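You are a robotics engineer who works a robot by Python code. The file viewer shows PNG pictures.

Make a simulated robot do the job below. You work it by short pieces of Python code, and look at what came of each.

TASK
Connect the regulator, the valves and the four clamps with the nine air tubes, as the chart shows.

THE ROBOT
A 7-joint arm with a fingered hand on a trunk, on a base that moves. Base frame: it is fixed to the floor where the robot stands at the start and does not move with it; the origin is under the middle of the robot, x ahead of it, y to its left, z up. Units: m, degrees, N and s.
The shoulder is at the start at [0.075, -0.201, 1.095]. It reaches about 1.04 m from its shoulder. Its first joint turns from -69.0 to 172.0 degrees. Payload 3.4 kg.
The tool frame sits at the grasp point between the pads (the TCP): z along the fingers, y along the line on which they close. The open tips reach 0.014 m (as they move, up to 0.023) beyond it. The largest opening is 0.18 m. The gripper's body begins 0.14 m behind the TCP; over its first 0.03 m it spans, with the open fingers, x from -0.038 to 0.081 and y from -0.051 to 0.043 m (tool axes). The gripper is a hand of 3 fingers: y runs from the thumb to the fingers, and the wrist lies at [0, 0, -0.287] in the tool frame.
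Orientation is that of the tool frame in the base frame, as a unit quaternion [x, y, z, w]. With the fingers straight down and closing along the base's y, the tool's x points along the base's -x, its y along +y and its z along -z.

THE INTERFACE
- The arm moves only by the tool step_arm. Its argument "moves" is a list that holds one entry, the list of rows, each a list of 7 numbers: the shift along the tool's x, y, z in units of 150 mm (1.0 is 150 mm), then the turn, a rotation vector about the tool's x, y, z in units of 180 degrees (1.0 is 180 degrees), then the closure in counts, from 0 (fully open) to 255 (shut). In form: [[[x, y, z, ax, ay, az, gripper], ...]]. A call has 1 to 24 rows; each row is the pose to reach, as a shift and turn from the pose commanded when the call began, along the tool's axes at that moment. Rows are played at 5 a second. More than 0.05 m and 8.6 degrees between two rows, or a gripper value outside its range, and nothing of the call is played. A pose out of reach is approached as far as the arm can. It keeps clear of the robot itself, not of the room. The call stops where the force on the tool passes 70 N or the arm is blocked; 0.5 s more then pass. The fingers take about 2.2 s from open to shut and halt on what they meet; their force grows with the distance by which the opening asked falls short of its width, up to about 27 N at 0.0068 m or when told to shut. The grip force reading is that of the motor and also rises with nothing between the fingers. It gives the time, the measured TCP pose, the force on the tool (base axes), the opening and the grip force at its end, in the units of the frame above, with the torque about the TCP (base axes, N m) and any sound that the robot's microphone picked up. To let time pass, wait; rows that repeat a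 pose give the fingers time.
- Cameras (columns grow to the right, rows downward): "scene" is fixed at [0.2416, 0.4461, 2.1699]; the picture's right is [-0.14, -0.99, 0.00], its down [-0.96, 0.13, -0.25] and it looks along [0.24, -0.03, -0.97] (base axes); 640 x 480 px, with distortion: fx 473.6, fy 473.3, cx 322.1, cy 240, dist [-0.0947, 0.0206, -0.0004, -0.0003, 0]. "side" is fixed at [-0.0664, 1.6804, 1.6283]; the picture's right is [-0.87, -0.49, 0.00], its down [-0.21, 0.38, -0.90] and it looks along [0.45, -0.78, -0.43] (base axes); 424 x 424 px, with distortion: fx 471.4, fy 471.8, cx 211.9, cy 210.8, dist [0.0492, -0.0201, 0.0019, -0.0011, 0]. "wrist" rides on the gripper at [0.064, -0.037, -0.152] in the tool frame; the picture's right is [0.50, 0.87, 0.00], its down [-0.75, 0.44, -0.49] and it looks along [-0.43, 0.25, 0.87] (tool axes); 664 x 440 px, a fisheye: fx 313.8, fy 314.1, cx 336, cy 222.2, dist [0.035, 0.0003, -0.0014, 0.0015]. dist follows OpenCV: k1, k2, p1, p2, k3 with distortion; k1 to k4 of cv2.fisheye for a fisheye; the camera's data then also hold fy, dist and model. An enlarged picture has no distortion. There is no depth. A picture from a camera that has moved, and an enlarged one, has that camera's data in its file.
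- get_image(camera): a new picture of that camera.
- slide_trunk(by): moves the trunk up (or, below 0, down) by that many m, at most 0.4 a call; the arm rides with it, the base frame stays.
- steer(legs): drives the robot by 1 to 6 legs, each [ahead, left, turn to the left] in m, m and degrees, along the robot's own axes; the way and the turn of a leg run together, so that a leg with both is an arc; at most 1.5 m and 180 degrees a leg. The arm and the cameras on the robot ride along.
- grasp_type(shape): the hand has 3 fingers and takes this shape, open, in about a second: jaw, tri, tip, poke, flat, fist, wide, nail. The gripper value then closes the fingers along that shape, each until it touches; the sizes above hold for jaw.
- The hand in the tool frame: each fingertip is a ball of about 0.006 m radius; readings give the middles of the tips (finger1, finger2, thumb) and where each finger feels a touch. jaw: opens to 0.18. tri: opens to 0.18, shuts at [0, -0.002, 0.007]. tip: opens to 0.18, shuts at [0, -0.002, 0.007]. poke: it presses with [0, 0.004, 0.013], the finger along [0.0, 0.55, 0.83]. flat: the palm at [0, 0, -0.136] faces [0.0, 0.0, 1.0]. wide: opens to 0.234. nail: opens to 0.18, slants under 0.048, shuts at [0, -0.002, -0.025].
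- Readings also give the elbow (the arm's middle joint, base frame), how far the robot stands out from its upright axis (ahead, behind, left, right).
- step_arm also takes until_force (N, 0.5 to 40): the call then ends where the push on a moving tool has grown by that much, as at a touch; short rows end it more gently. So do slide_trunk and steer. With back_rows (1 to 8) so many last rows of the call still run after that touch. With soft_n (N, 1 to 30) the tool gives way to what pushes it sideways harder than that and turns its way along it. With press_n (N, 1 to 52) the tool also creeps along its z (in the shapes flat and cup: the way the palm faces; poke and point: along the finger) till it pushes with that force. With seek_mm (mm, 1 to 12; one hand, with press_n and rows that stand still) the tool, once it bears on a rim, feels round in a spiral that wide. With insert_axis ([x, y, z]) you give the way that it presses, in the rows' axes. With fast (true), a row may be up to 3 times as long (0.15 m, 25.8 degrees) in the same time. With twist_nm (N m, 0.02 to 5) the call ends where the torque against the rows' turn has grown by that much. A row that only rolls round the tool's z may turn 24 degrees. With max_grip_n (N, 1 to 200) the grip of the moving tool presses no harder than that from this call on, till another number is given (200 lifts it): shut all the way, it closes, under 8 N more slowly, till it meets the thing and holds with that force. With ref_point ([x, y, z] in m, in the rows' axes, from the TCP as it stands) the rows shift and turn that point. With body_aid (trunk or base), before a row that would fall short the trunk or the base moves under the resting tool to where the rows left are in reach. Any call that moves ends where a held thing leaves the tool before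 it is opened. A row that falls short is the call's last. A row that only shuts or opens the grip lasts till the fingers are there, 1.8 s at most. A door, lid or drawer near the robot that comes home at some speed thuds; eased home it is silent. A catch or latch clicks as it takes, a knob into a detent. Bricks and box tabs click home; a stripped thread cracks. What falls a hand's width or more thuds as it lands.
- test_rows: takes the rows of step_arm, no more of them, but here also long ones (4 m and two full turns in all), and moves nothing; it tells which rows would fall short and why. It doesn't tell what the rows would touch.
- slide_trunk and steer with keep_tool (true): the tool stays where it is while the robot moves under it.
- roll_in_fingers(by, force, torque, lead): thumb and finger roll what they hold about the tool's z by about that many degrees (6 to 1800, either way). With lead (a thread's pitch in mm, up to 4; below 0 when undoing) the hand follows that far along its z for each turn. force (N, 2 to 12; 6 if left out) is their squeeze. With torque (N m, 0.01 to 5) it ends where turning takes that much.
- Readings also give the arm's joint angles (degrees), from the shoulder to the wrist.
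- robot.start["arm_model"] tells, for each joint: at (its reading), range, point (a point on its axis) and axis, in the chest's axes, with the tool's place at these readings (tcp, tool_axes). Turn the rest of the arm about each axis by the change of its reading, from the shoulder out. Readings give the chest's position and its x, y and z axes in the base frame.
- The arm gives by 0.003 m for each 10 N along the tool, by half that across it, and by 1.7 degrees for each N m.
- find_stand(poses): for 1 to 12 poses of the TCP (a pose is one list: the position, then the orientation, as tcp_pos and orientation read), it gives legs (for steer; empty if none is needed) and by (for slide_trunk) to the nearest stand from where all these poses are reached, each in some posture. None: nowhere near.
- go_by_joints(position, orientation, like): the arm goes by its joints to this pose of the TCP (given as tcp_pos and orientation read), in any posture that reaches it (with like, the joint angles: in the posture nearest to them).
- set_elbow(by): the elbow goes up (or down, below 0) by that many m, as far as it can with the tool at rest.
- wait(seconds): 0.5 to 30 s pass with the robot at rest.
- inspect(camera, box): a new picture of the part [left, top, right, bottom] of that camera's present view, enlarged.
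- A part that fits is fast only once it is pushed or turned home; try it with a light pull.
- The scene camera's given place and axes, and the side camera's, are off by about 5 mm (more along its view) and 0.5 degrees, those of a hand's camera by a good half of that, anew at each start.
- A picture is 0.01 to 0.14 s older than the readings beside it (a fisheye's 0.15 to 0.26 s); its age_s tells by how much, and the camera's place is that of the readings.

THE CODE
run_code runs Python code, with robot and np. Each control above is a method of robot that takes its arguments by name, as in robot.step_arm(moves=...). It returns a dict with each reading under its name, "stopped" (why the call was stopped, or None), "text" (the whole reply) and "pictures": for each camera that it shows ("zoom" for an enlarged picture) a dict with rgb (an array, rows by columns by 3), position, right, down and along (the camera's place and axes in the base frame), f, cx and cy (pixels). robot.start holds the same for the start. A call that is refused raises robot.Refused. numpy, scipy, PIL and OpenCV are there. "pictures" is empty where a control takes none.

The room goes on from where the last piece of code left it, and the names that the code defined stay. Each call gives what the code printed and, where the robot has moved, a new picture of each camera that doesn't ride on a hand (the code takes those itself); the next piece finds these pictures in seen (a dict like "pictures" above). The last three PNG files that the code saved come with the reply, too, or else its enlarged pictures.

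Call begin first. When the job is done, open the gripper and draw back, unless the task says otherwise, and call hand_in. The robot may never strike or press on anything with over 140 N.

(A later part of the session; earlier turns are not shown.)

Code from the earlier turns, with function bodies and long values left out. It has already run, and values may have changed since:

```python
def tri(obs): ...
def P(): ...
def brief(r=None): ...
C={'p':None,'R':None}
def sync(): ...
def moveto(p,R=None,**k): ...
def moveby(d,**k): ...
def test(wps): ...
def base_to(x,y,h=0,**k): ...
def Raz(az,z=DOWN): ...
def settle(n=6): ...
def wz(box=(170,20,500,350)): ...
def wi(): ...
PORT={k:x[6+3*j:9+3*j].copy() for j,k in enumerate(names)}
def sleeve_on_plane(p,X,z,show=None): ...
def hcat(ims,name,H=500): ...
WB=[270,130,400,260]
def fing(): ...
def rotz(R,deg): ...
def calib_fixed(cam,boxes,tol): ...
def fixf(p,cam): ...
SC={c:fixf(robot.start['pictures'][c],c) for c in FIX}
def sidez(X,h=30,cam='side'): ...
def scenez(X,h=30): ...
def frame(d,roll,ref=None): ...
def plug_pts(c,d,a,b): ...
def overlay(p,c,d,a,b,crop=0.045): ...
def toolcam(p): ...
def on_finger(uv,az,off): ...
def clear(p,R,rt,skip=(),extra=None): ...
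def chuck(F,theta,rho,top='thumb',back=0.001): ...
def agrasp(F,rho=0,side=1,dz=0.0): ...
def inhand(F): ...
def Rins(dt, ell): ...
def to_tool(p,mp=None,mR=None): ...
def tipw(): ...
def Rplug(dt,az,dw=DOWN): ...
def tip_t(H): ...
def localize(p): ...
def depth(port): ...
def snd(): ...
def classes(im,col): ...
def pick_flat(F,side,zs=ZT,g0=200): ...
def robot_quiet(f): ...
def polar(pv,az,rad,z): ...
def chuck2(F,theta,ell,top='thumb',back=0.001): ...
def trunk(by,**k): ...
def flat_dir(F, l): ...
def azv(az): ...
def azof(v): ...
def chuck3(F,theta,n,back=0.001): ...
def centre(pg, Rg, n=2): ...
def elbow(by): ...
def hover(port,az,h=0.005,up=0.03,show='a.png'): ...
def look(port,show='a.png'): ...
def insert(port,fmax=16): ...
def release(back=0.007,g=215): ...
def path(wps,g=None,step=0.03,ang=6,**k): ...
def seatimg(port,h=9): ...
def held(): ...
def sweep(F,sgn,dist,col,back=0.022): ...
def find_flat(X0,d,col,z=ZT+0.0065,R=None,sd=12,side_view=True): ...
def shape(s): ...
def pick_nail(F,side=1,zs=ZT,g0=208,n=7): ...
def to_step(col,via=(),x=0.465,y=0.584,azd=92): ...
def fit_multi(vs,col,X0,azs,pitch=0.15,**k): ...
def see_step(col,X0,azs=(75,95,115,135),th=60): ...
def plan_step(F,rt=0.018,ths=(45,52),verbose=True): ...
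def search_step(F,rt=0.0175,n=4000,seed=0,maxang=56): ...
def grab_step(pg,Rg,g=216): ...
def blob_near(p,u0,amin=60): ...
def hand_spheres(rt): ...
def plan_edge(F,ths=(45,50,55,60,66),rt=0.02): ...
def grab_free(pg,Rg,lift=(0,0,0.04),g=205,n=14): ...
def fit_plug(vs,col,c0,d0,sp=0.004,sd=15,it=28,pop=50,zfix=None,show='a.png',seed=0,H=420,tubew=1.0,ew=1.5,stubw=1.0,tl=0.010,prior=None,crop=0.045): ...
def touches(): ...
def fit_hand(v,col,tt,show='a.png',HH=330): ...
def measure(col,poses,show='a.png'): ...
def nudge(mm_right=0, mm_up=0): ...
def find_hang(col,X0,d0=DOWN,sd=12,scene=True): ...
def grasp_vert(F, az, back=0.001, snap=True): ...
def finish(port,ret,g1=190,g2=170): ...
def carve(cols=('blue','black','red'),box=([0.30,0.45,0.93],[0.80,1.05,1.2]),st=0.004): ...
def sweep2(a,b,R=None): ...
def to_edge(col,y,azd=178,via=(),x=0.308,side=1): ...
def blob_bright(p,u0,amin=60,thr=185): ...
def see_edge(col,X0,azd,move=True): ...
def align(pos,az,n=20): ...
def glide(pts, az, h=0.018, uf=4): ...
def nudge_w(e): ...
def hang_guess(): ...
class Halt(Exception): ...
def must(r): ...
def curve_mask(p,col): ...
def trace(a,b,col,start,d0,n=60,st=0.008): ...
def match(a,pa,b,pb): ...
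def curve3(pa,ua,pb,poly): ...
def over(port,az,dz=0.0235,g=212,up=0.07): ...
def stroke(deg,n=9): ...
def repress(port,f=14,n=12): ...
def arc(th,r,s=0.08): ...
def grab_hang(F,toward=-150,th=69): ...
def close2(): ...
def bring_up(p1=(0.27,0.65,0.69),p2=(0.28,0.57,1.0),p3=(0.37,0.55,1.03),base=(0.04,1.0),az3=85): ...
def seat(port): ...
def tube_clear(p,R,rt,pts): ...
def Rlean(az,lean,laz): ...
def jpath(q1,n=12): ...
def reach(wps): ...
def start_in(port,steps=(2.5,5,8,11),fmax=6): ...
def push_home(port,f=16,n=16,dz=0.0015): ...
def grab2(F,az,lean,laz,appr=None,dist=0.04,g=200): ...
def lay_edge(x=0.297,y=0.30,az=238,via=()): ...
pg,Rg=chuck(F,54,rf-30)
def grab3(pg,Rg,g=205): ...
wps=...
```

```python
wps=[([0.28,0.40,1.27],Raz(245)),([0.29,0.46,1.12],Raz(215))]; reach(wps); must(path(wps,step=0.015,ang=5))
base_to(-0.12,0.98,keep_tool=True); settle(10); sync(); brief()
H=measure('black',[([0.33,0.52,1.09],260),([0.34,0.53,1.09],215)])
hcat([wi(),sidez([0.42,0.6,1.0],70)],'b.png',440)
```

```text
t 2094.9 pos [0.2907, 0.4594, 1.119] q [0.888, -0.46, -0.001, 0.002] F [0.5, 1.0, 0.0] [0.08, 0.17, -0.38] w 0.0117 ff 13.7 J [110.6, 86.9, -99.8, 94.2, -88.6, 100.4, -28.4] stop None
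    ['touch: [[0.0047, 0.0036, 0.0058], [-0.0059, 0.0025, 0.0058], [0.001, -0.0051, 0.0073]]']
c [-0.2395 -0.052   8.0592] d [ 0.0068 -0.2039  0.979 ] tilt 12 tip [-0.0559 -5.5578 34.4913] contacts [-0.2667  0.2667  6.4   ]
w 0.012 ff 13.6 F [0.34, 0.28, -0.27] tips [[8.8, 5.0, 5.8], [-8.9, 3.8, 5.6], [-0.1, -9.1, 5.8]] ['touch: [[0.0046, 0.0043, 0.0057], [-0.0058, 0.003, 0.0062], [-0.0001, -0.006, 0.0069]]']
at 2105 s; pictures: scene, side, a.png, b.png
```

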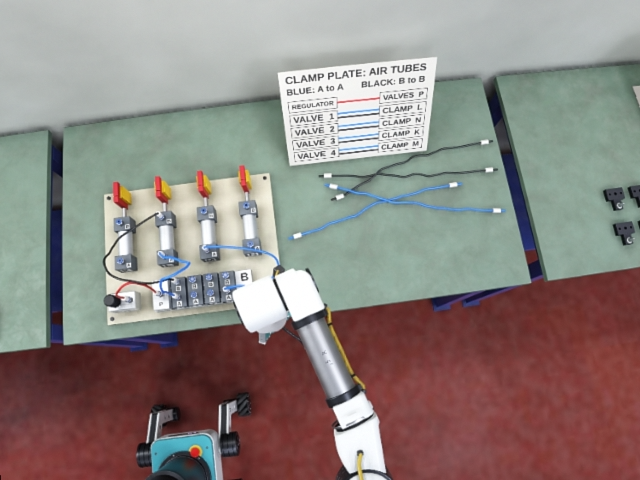

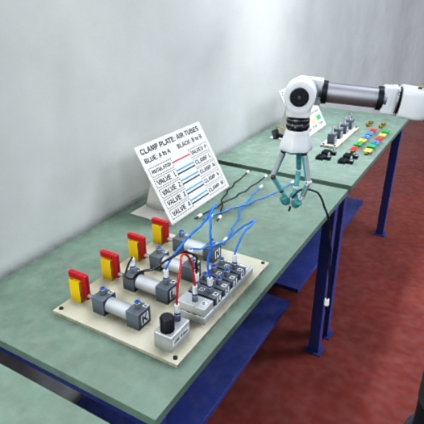

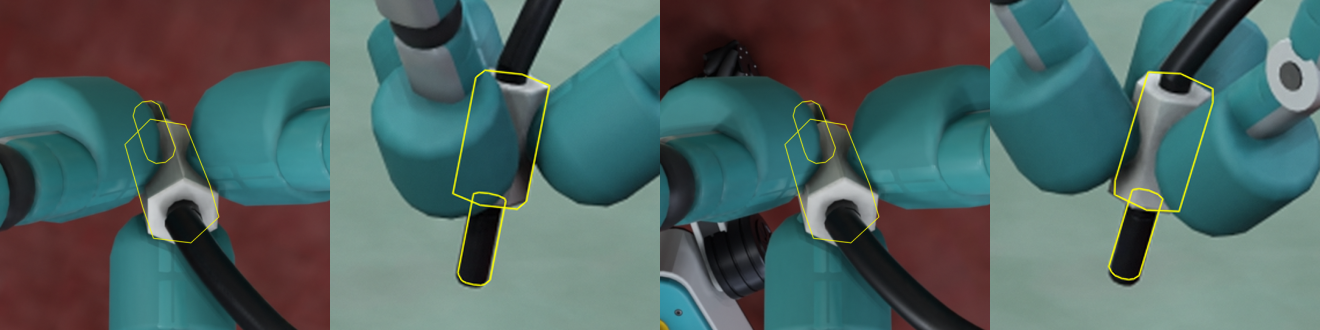

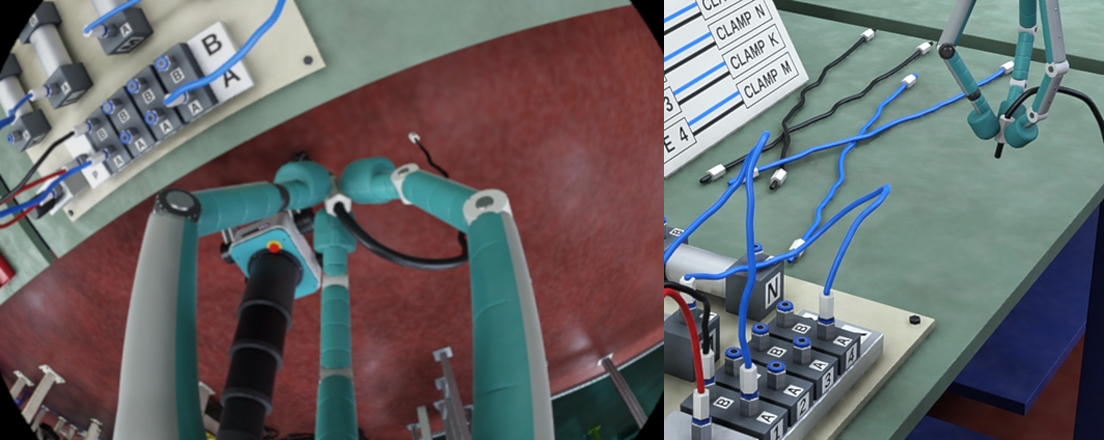

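```python
glide([[0.42,0.57,1.06],[0.485,0.625,1.045],[0.492,0.65,1.0],[0.489,0.659,0.955]],208,uf=3)
hover('4B',208,up=0); brief()
hcat([wi(),sidez([0.47,0.66,1.0],70)],'b.png',440)
```

```text
clear (0.0192, 'f4A', 15)
seen 3 offset [0.53   2.6627 1.6232] [1.1013 2.1771 2.9045]
w 0.0116 ff 12.9 F [0.24, 0.14, -0.12] tips [[8.9, 4.6, 6.1], [-9.1, 5.0, 6.4], [-0.1, -9.1, 5.8]] ['touch: [[0.0055, 0.0031, 0.0066], [-0.0055, 0.0033, 0.0059], [0.0006, -0.0064, 0.006]]']
t 2125.2 pos [0.4892, 0.6606, 0.965] q [0.853, -0.513, -0.055, 0.085] F [0.1, -0.7, 0.1] [0.24, 0.14, -0.12] w 0.0116 ff 12.9 J [86.3, 39.1, -98.4, 57.0, -88.7, 90.6, -10.3] stop None
    ['touch: [[0.0055, 0.0031, 0.0066], [-0.0055, 0.0033, 0.0059], [0.0006, -0.0064, 0.006]]']
at 2126 s; pictures: scene, side, a.png, b.png
```

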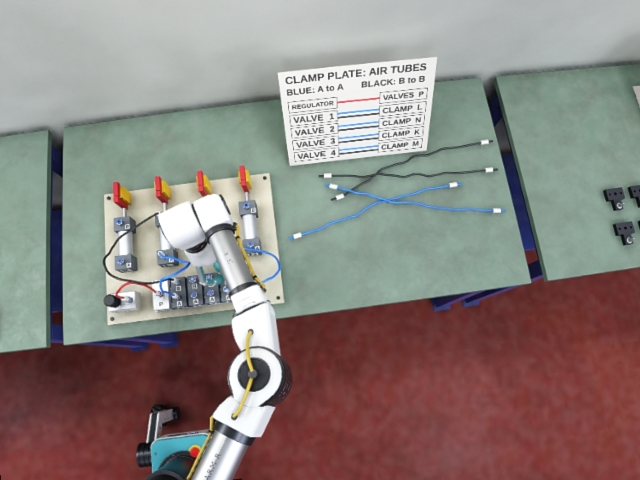

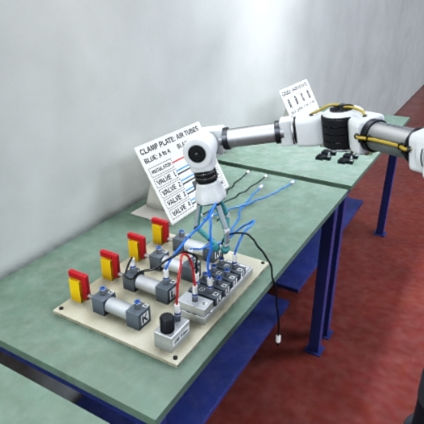

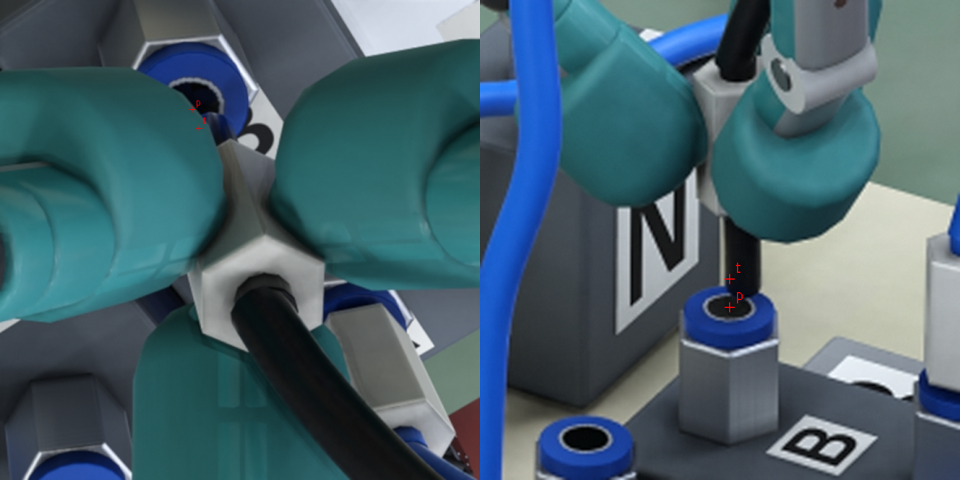

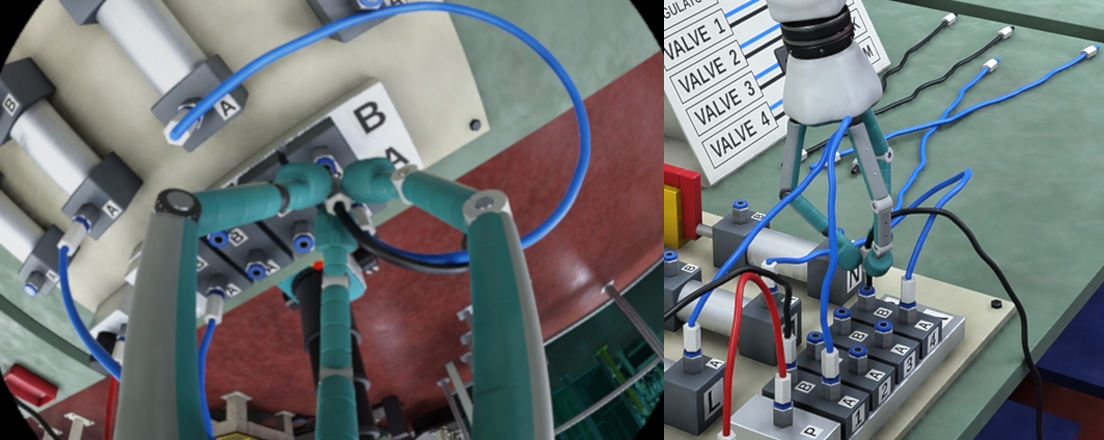

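```python
nudge_w([-2.1,0.2,0]); look('4B'); print(P()-C['p'])
```

```text
[-0.0005  0.0004 -0.0011]
at 2131 s; pictures: scene, side, a.png
```

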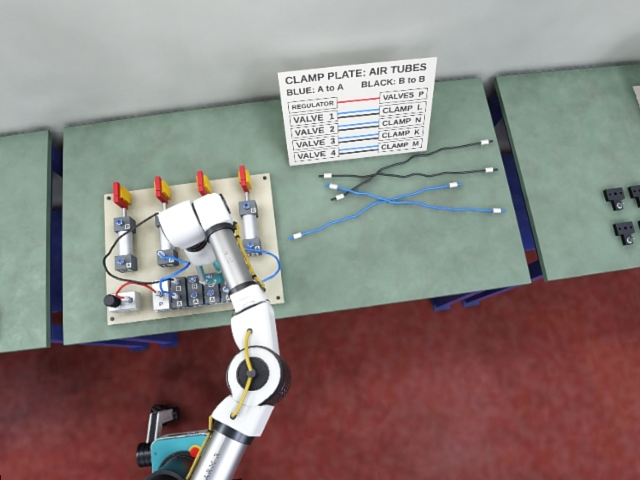

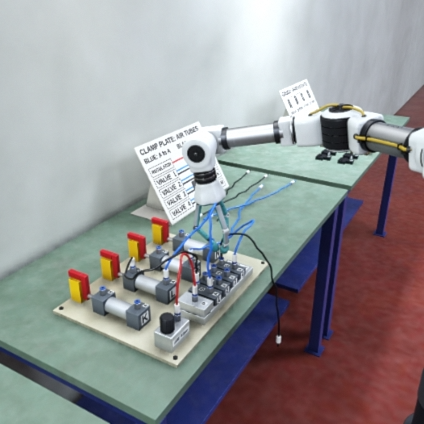

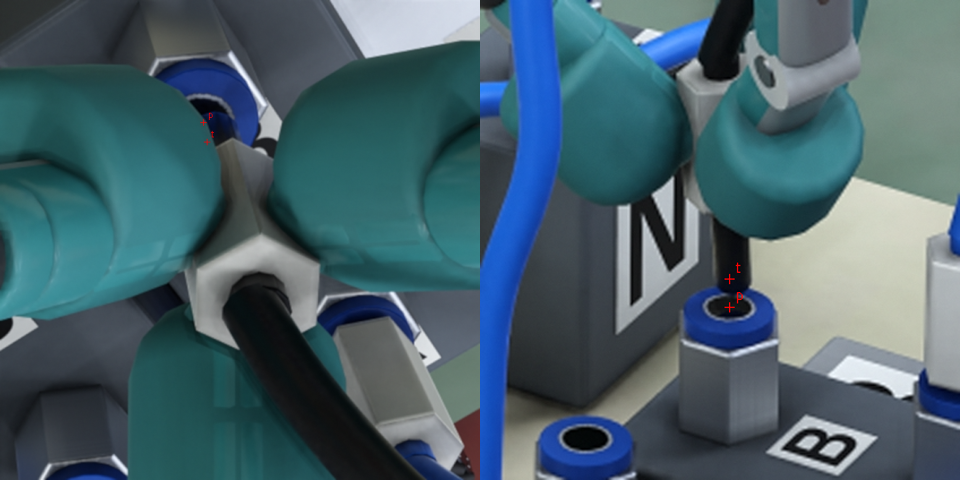

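```python
seat('4B')
```

```text
(2.5, np.float64(1.1), [-0.3, 0.7, 1.4], 0.0114)
(5, np.float64(3.4), [-0.7, 0.9, 3.1], 0.0116)
(10, np.float64(6.5), [-0.5, 0.8, 4.7], 0.0116)
(15, np.float64(10.0), [-1.6, 1.2, 10.2], 0.011)
(19, np.float64(14.1), [-1.6, 1.0, 9.2], 0.011)
(21, np.float64(14.5), [-0.5, 0.9, 10.8], 0.0116)
(22.5, np.float64(15.1), [-1.1, 0.9, 13.2], 0.0117)
(24, np.float64(15.5), [-0.4, 0.8, 15.8], 0.0126)
(25.5, np.float64(16.7), [-1.0, 1.2, 17.6], 0.0128)
released at [-0.12, 1.06, 5.88]
w 0.0268 ff 0.2 F [-0.69, 0.15, 0.07] tips [[16.9, 9.5, 7.4], [-17.4, 8.9, 6.7], [-0.5, -19.8, 6.5]] []
at 2158 s; pictures: scene, side, a.png
```

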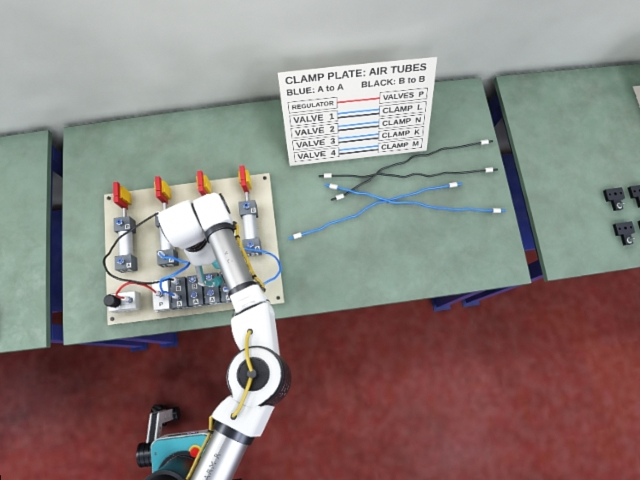

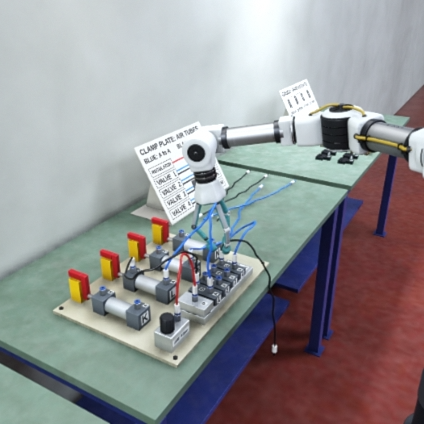

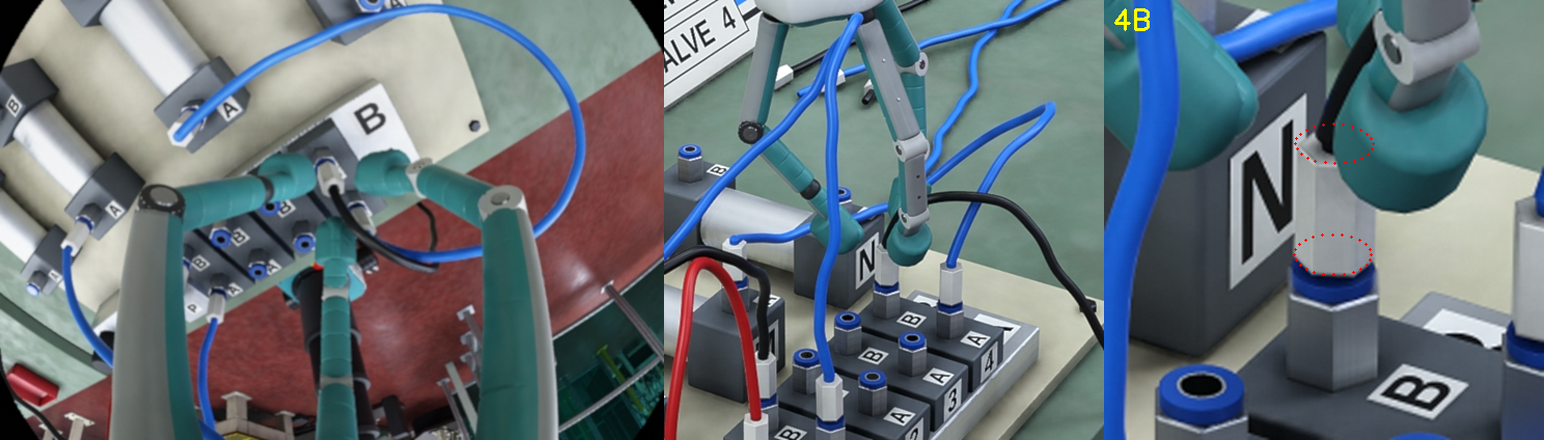

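```python
must(moveby([0.008,-0.003,0.04],g=200,step=0.008,until_force=2.5)); must(moveby([0.01,-0.03,0.09],step=0.012,until_force=2.5))
must(moveto([0.40,0.50,1.17],Raz(130),step=0.025,ang=7)); must(moveto([0.24,0.48,1.12],Raz(60),step=0.025,ang=7))
base_to(-0.22,1.02); settle(10); sync(); brief()
hcat([sidez([0.42,0.62,0.85],100),scenez([0.42,0.62,0.9],70)],'a.png',500)
```

```text
t 2177.7 pos [0.1456, 0.527, 1.1223] q [0.257, 0.966, -0.003, 0.002] F [0.1, -0.1, 0.3] [-0.24, 0.43, -0.26] w 0.04 ff 0.1 J [102.5, 93.9, -90.5, 105.1, -88.4, 101.4, 130.9] stop None
at 2178 s; pictures: scene, side, a.png
```

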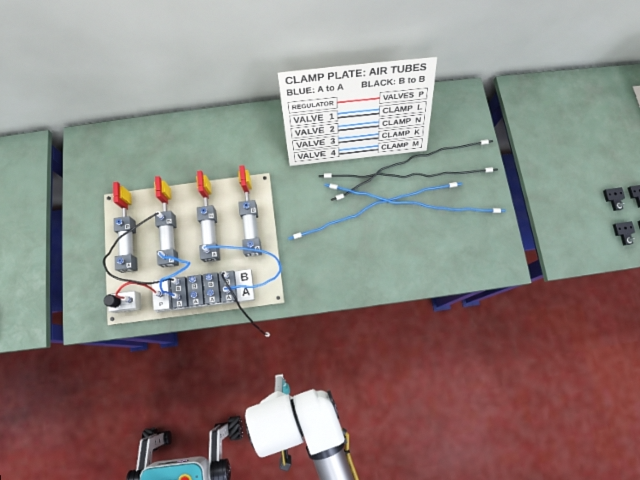

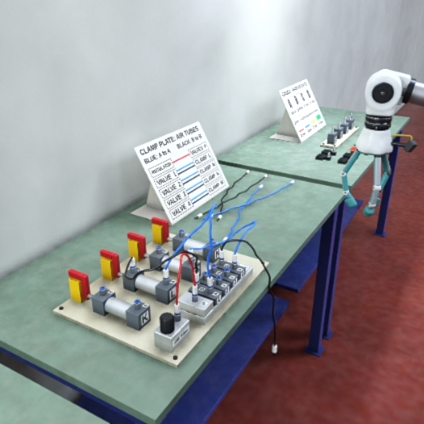

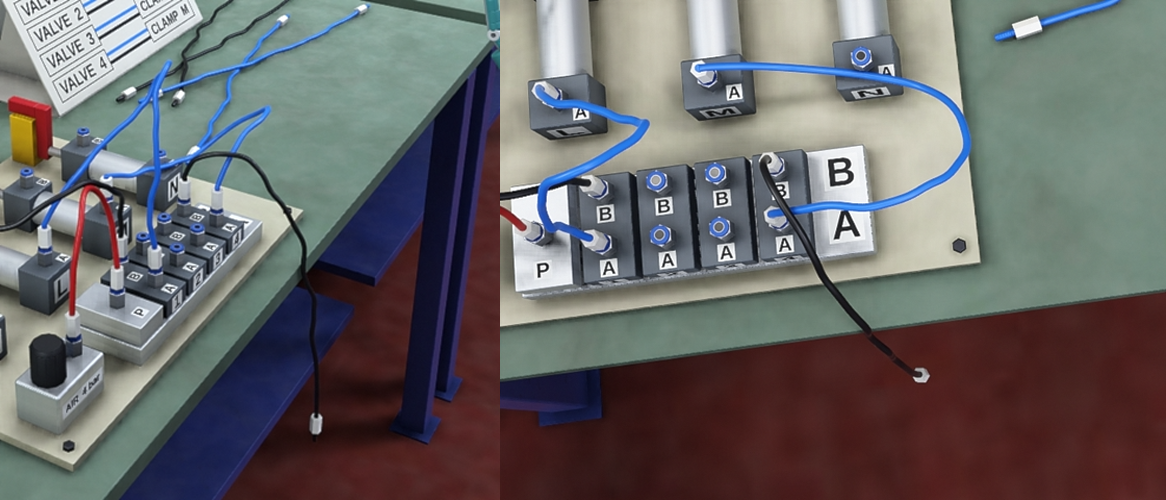

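```python
Xh,e=tri([(SC['side'],(274.5,349)),(SC['scene'],(267,334))]); print(Xh,e)
trunk(-0.2)
Rl=Rlean(40,22,205); wps=[(Xh+[-0.055,-0.035,0.085],Rl)]; reach(wps+[(Xh+[0,0,0.007],Rl)])
must(path(wps,g=150,step=0.018,ang=5)); settle(); brief()
F=find_hang('black',Xh,scene=True); print(azof(F['a'])%60)
```

```text
[0.3339 0.5979 0.6137] [0.0011854388988366872, 0.0011854388988366143]
t 2190.3 pos [0.2809, 0.5628, 0.7002] q [0.414, 0.89, 0.144, 0.122] F [0.2, -1.2, 0.8] [0.16, -0.12, 0.07] w 0.0741 ff 0.0 J [80.3, 80.9, -114.9, 89.0, -81.2, 31.6, 140.7] stop None
[0.3335 0.598  0.6149] [0.0008636969391201346, 0.0008636969391200301]
{'c': array([0.3333, 0.5976, 0.6158]), 'd': array([ 0.0041, -0.0144, -0.9999]), 'a': array([ 0.684 ,  0.7294, -0.0077]), 'b': array([ 0.7295, -0.6839,  0.0128]), 's': 631}
46.8
at 2190 s; pictures: scene, side, a.png
```

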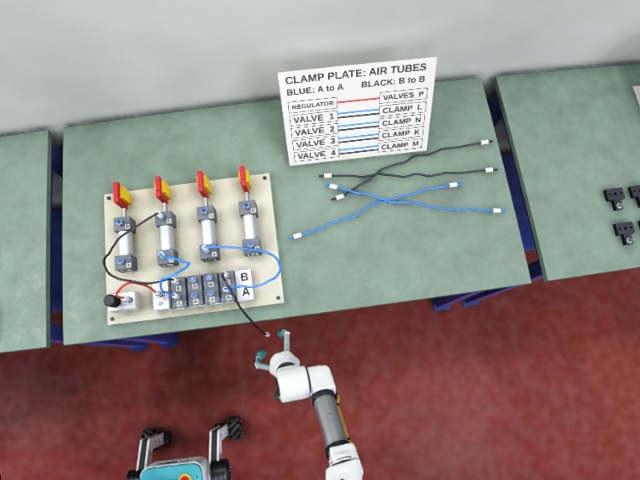

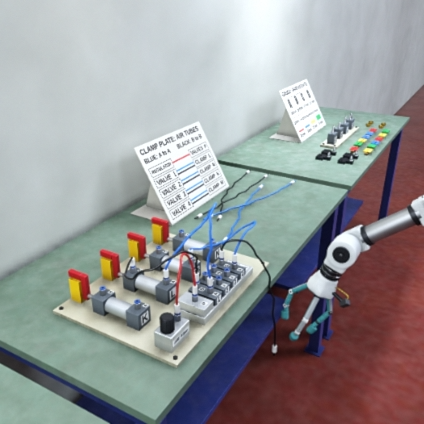

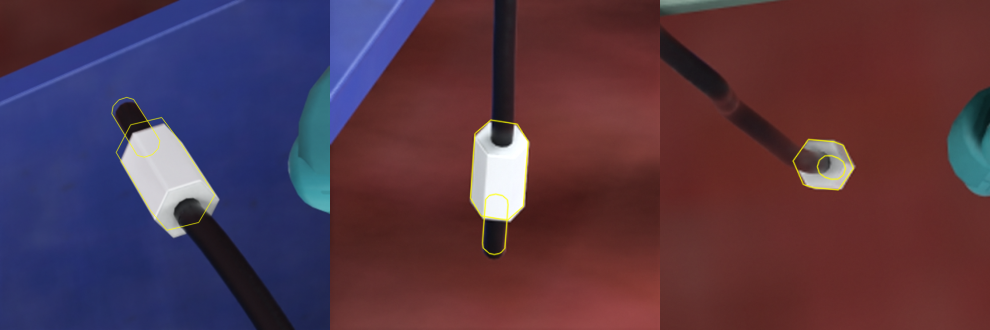

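```python
for az,lean,laz in ((17,21,200),(77,22,240)):
    Rg=Rlean(az,lean,laz); pg=F['c']-0.007*Rg[:,2]; print(az,clear(pg,Rg,0.02),test([(pg+0.04*azv(az+180),Rg),(pg,Rg)]).split('\n')[0][:120])
```

```text
17 (0.0419, 'table', 45) every row is in reach
77 (0.0195, 'table', 45) every row is in reach
at 2190 s; pictures: scene, side
```

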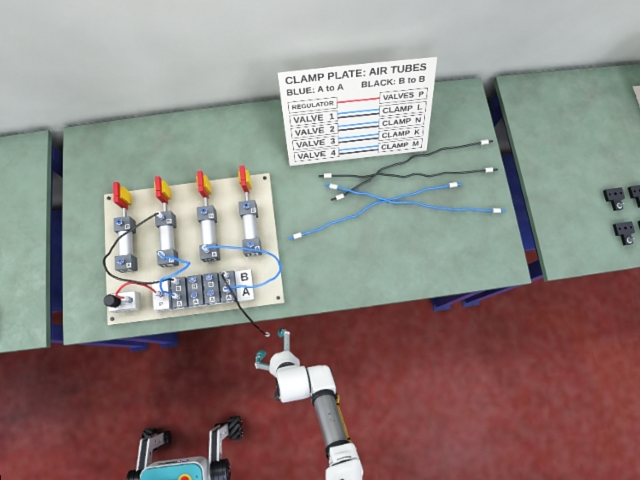

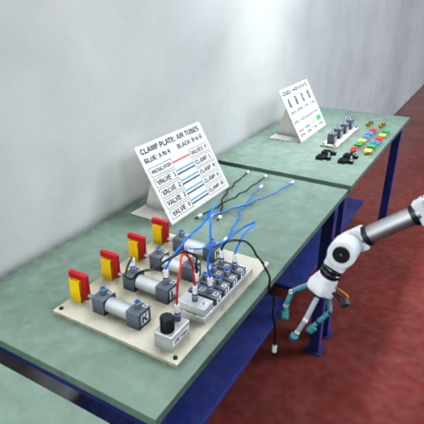

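```python
grab2(F,19,20,200); print(close2())
```

```text
off [ 0.2883 -0.252  -0.1958]
t 2199.4 pos [0.332, 0.5968, 0.6234] q [0.572, 0.802, 0.143, 0.099] F [0.3, 0.1, 0.7] [0.47, -0.5, -0.18] w 0.0291 ff 0.2 J [74.2, 65.6, -116.0, 76.5, -81.9, 26.2, 167.6] stop None
w 0.0106 ff 7.2 F [-0.08, 0.04, 0.04] tips [[8.5, 5.4, 6.9], [-9.0, 5.0, 6.8], [-0.3, -11.1, 6.0]] ['touch: [[0.0055, 0.0026, 0.0061], [-0.0057, 0.0033, 0.0053], [-0.0002, -0.0074, 0.0081]]']
w 0.0105 ff 13.5 F [0.01, -0.1, -0.19] tips [[7.7, 5.0, 6.7], [-9.0, 5.0, 6.8], [-0.1, -10.2, 6.0]] ['touch: [[0.005, 0.0028, 0.0056], [-0.0048, 0.003, 0.0057], [-0.0005, -0.0056, 0.0076]]']
True
at 2202 s; pictures: scene, side, b.png, a.png
```

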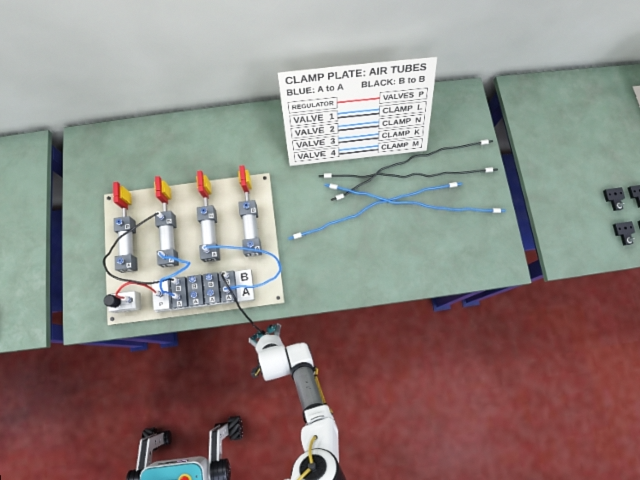

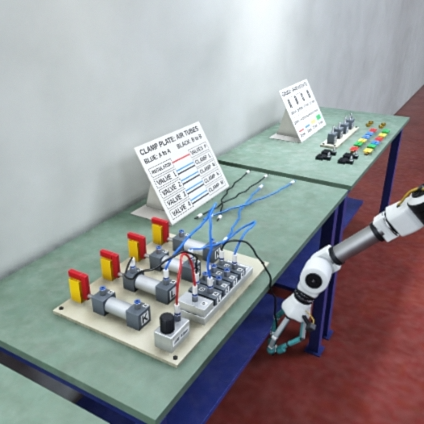

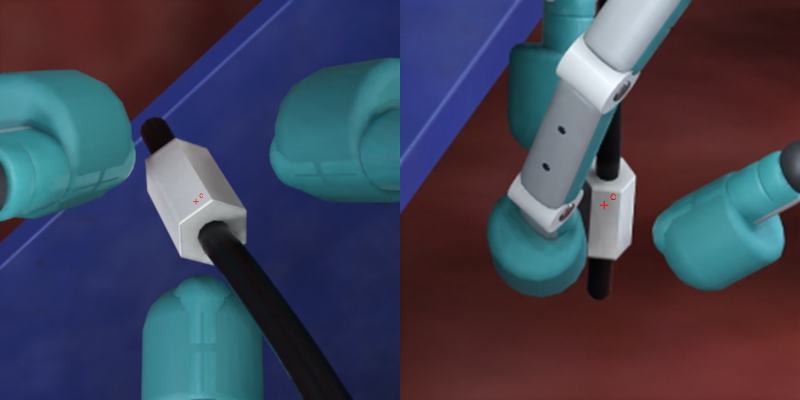

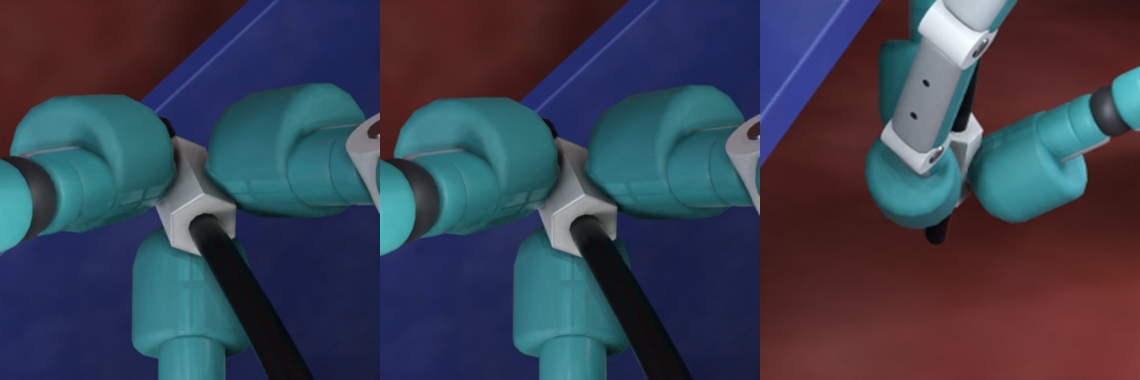

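```python
bring_up(p1=(0.27,0.55,0.71),p2=(0.28,0.47,1.03),p3=(0.36,0.44,1.07),base=(0.04,0.9),az3=100)
hcat([wi(),sidez([0.45,0.56,1.02],80)],'a.png',440)
```

```text
w 0.0102 ff 13.0 F [0.3, 0.0, -0.5] tips [[7.7, 5.0, 6.7], [-8.4, 5.1, 7.2], [-0.1, -10.2, 6.0]] ['touch: [[0.0055, 0.0028, 0.0059], [-0.0049, 0.0026, 0.0056], [0.0002, -0.0054, 0.0069]]']
w 0.01 ff 13.2 F [0.1, -1.3, -0.2] tips [[7.7, 5.0, 6.7], [-8.4, 5.1, 7.2], [-0.1, -10.2, 6.0]] ['touch: [[0.005, 0.0033, 0.0069], [-0.0053, 0.0032, 0.0062], [-0.0002, -0.0061, 0.0074]]']
t 2221.3 pos [0.3602, 0.4425, 1.0712] q [-0.087, 0.996, 0.002, -0.001] F [-0.7, -0.4, -0.5] [-0.15, -0.45, -0.44] w 0.01 ff 12.6 J [58.0, 97.6, -72.6, 114.3, -92.3, 75.5, 97.4] stop None
    ['touch: [[0.0053, 0.0036, 0.0062], [-0.005, 0.0029, 0.0059], [-0.0003, -0.0075, 0.0066]]']
[0.0357, 0.8974, -0.1] [0.039, 0.8905, 1.4349] [0.0415, 0.3135, 1.4546]
at 2221 s; pictures: scene, side, a.png
```

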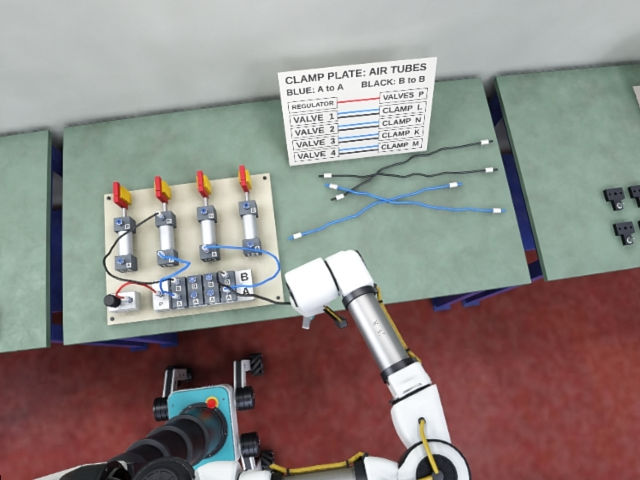

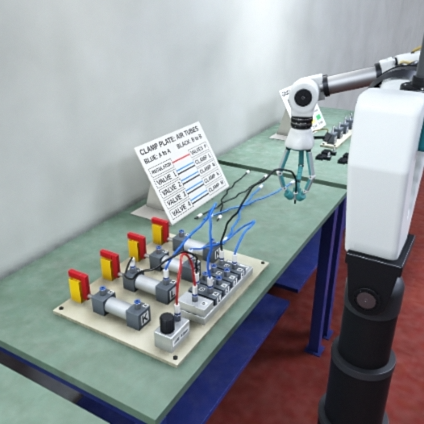

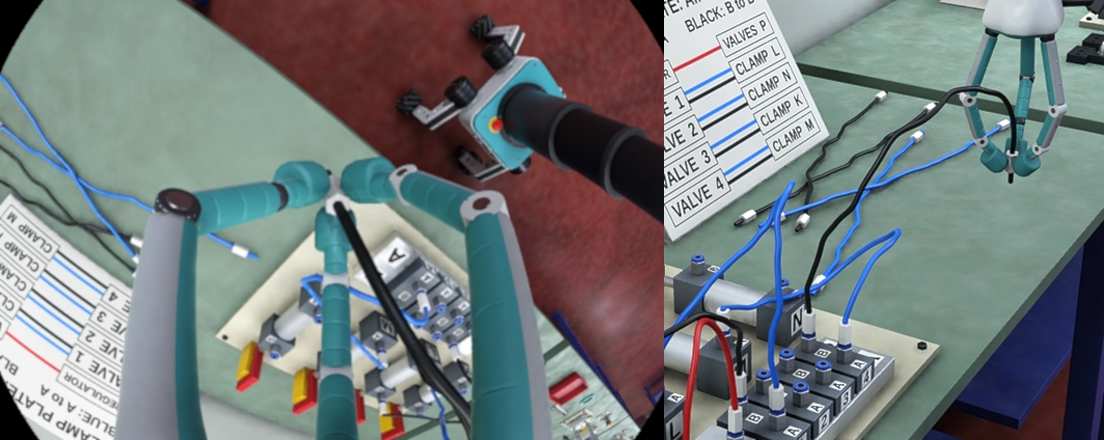

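```python
wps=[([0.50,0.39,1.07],Raz(125)),([0.62,0.44,1.07],Raz(155))]; reach(wps); must(path(wps,step=0.015,ang=5,until_force=3.5)); settle(); i0=wi(); i1=sidez([0.55,0.56,1.02],80)
hcat([i0,i1],'a.png',440)
```

```text
at 2234 s; pictures: scene, side, a.png
```

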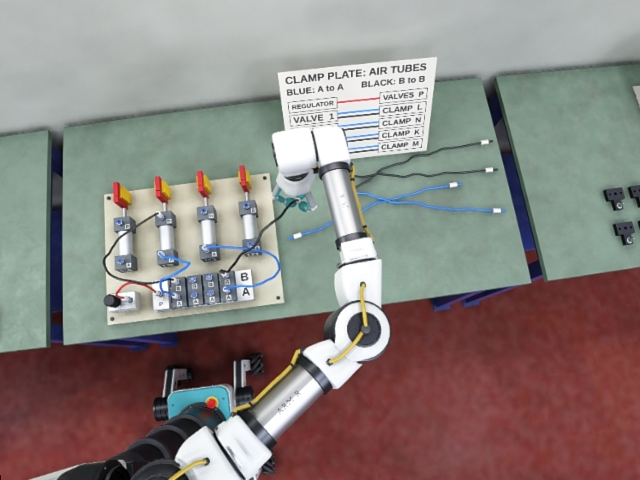

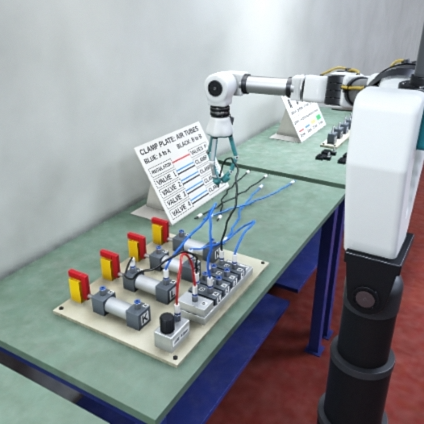

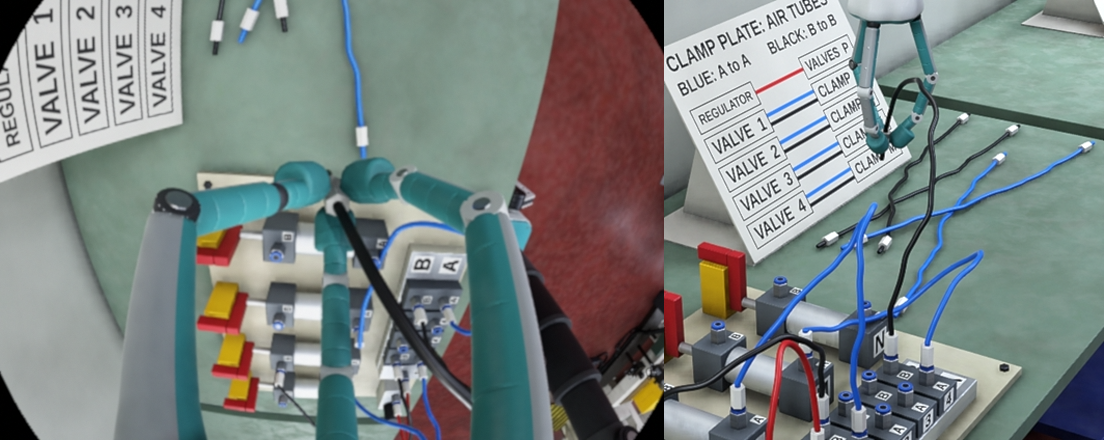

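```python
wps=[([0.69,0.56,1.05],Raz(185)),([0.69,0.64,1.03],Raz(205))]; reach(wps); must(path(wps,step=0.015,ang=5,until_force=3.5))
H=measure('black',[([0.69,0.64,1.03],190),([0.69,0.65,1.03],235)]); brief()
hcat([wi(),sidez([0.58,0.64,1.02],80)],'b.png',440)
```

```text
c [-0.157  -0.1379  7.5806] d [-0.036  -0.1833  0.9824] tilt 11 tip [-1.1281 -5.0881 34.1052] contacts [ 0.0833 -0.1167  6.3   ]
w 0.0108 ff 12.5 F [0.02, -0.63, -0.06] tips [[7.7, 5.0, 6.7], [-8.4, 5.1, 7.2], [0.5, -9.3, 6.0]] ['touch: [[0.0049, 0.0024, 0.0063], [-0.0048, 0.003, 0.0068], [-0.0004, -0.0059, 0.0069]]']
t 2248.4 pos [0.6902, 0.6477, 1.0293] q [0.953, -0.303, -0.002, -0.002] F [0.5, -0.5, 0.8] [0.02, -0.63, -0.06] w 0.0108 ff 12.5 J [72.5, 37.0, -74.8, 60.1, -104.2, 87.0, -33.4] stop None
    ['touch: [[0.0049, 0.0024, 0.0063], [-0.0048, 0.003, 0.0068], [-0.0004, -0.0059, 0.0069]]']
at 2248 s; pictures: scene, side, a.png, b.png
```

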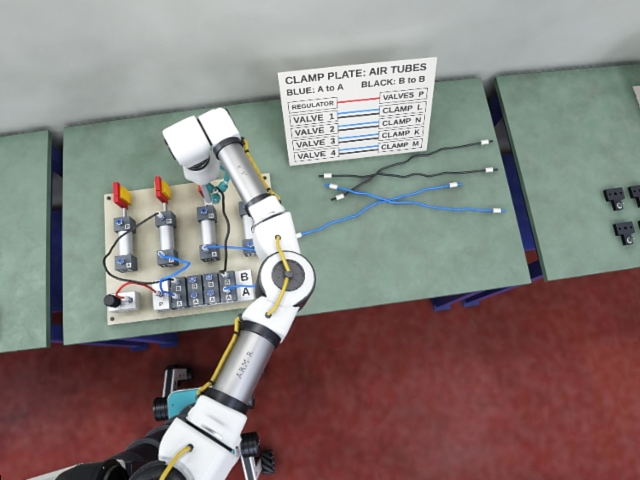

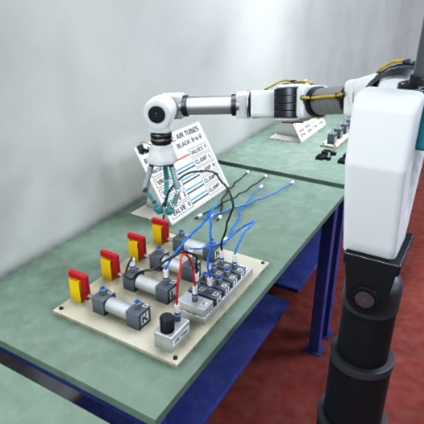

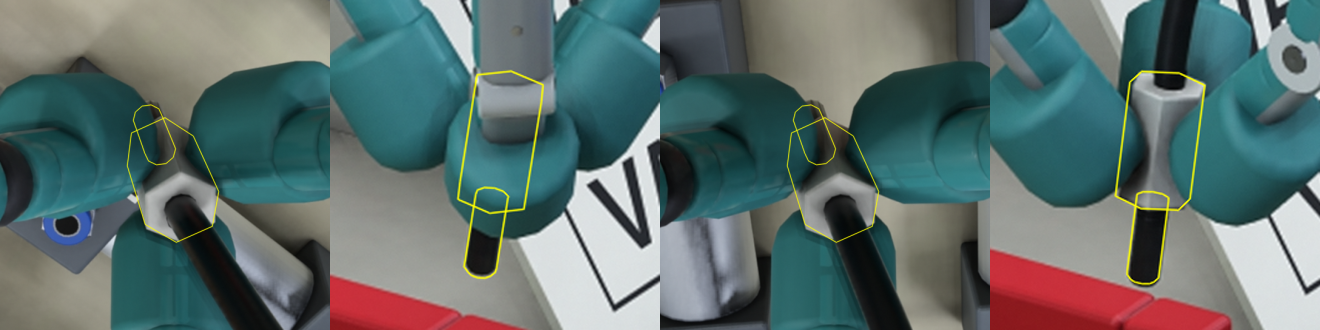

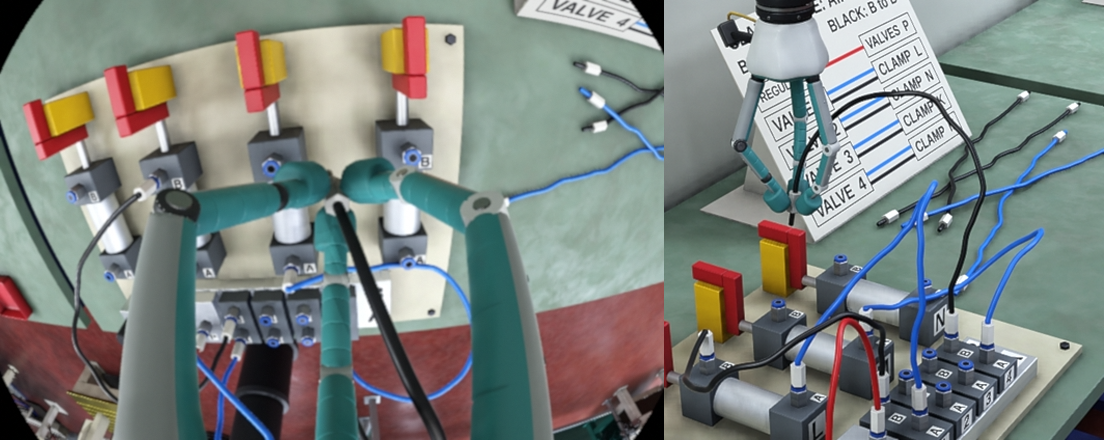

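```python
for az in (205,220,235,250):
    Ri=Rplug(H['d'],az); print(az,clear(PORT['MB']-[0,0,0.016]-Ri@tip_t(H),Ri,0.019,skip=('fMB',)))
glide([[0.68,0.69,0.975]],238,uf=3)
hover('MB',238,up=0); brief()
hcat([wi(),sidez([0.58,0.68,1.02],80)],'b.png',440)
```

```text
205 (-0.0007, 'Mr', 32)
220 (0.0054, 'Mr', 32)
235 (0.0146, 'Mr', 32)
250 (0.015, 'Mr', 2)
clear (0.0169, 'Mr', 32)
seen 4 offset [-0.1752 -2.2249 -0.8068] [-0.6322 -1.4545 -0.9641]
w 0.011 ff 12.2 F [0.48, 0.06, -0.2] tips [[9.1, 5.1, 6.0], [-8.7, 4.6, 7.3], [0.5, -9.3, 6.0]] ['touch: [[0.0059, 0.0025, 0.0062], [-0.0049, 0.0026, 0.006], [-0.0003, -0.0069, 0.0066]]']
t 2254.5 pos [0.6777, 0.7031, 0.9671] q [0.957, -0.274, -0.01, 0.094] F [0.9, -0.3, -0.5] [0.48, 0.06, -0.2] w 0.011 ff 12.2 J [71.5, 24.9, -81.4, 53.3, -111.2, 88.9, -29.4] stop None
    ['touch: [[0.0059, 0.0025, 0.0062], [-0.0049, 0.0026, 0.006], [-0.0003, -0.0069, 0.0066]]']
at 2255 s; pictures: scene, side, a.png, b.png
```

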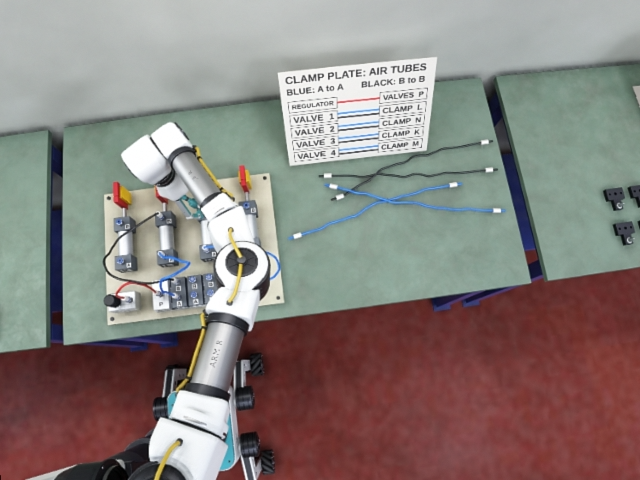

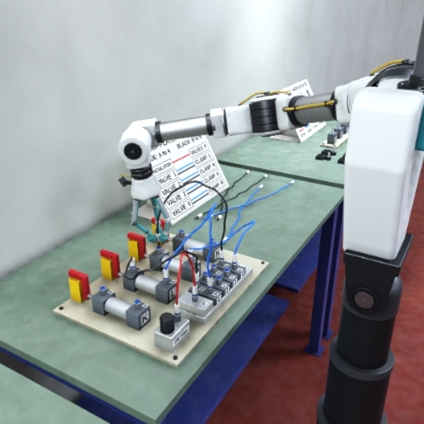

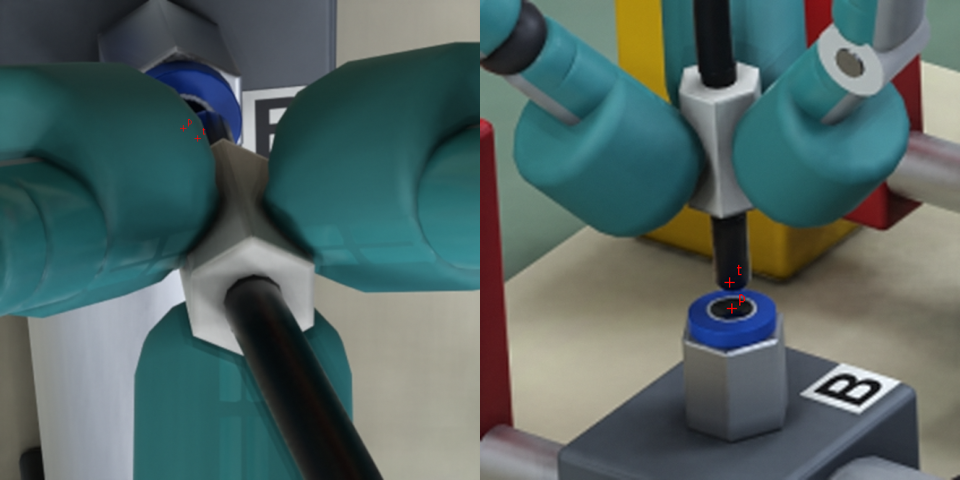

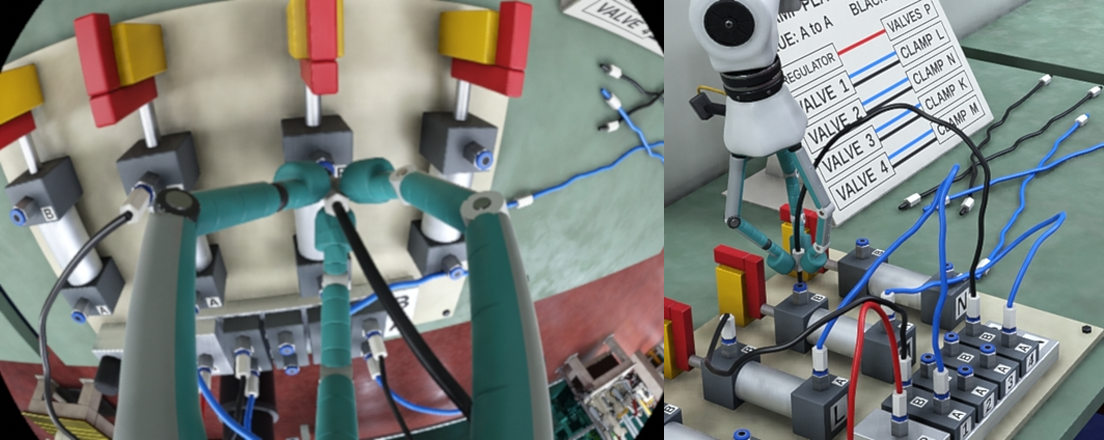

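```python
nudge_w([1.4,-2.0,0]); look('MB')
```

```text
at 2256 s; pictures: scene, side, a.png
```

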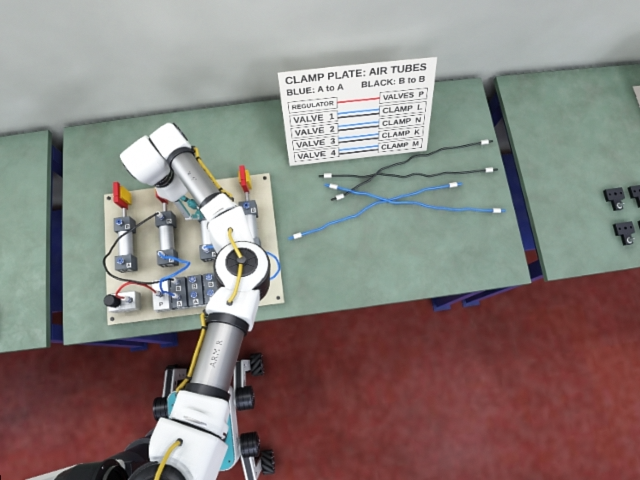

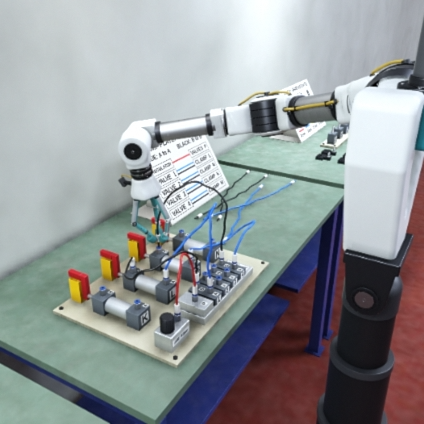

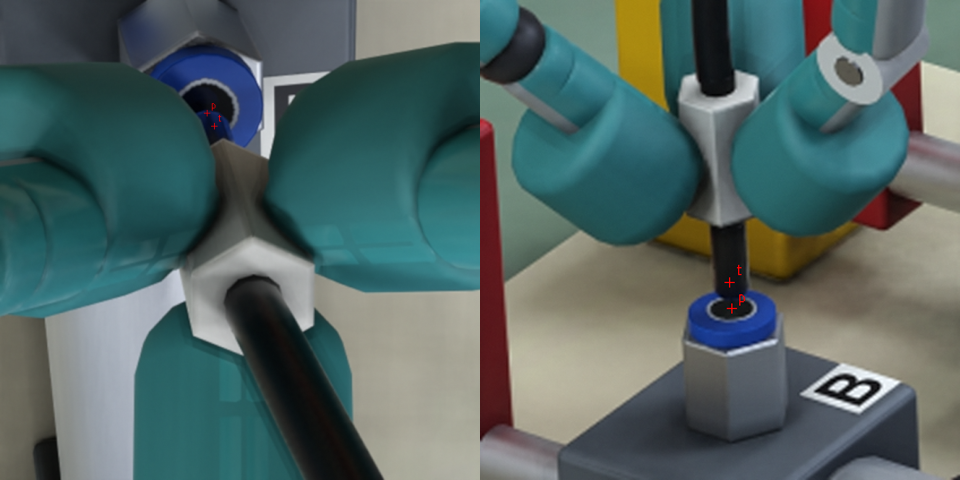

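```python
seat('MB')
```

```text
(2.5, np.float64(2.1), [0.3, -0.1, 1.2], 0.0111)
(5, np.float64(4.1), [0.1, 0.1, 3.0], 0.0111)
(10, np.float64(6.7), [0.0, -0.6, 6.8], 0.0111)
(15, np.float64(8.9), [-0.3, -1.4, 10.9], 0.0113)
(19, np.float64(14.9), [-0.0, -0.9, 8.5], 0.0101)
(21, np.float64(14.7), [0.2, -1.1, 10.4], 0.0108)
(22.5, np.float64(15.3), [-0.3, -1.6, 13.7], 0.0122)
(24, np.float64(15.5), [0.4, -2.0, 16.4], 0.0111)
released at [1.17, -0.87, 5.43]
w 0.0261 ff 0.0 F [-0.2, -0.25, 0.95] tips [[17.1, 9.9, 7.2], [-15.6, 10.1, 7.1], [-0.2, -19.4, 6.5]] []
at 2281 s; pictures: scene, side, a.png
```

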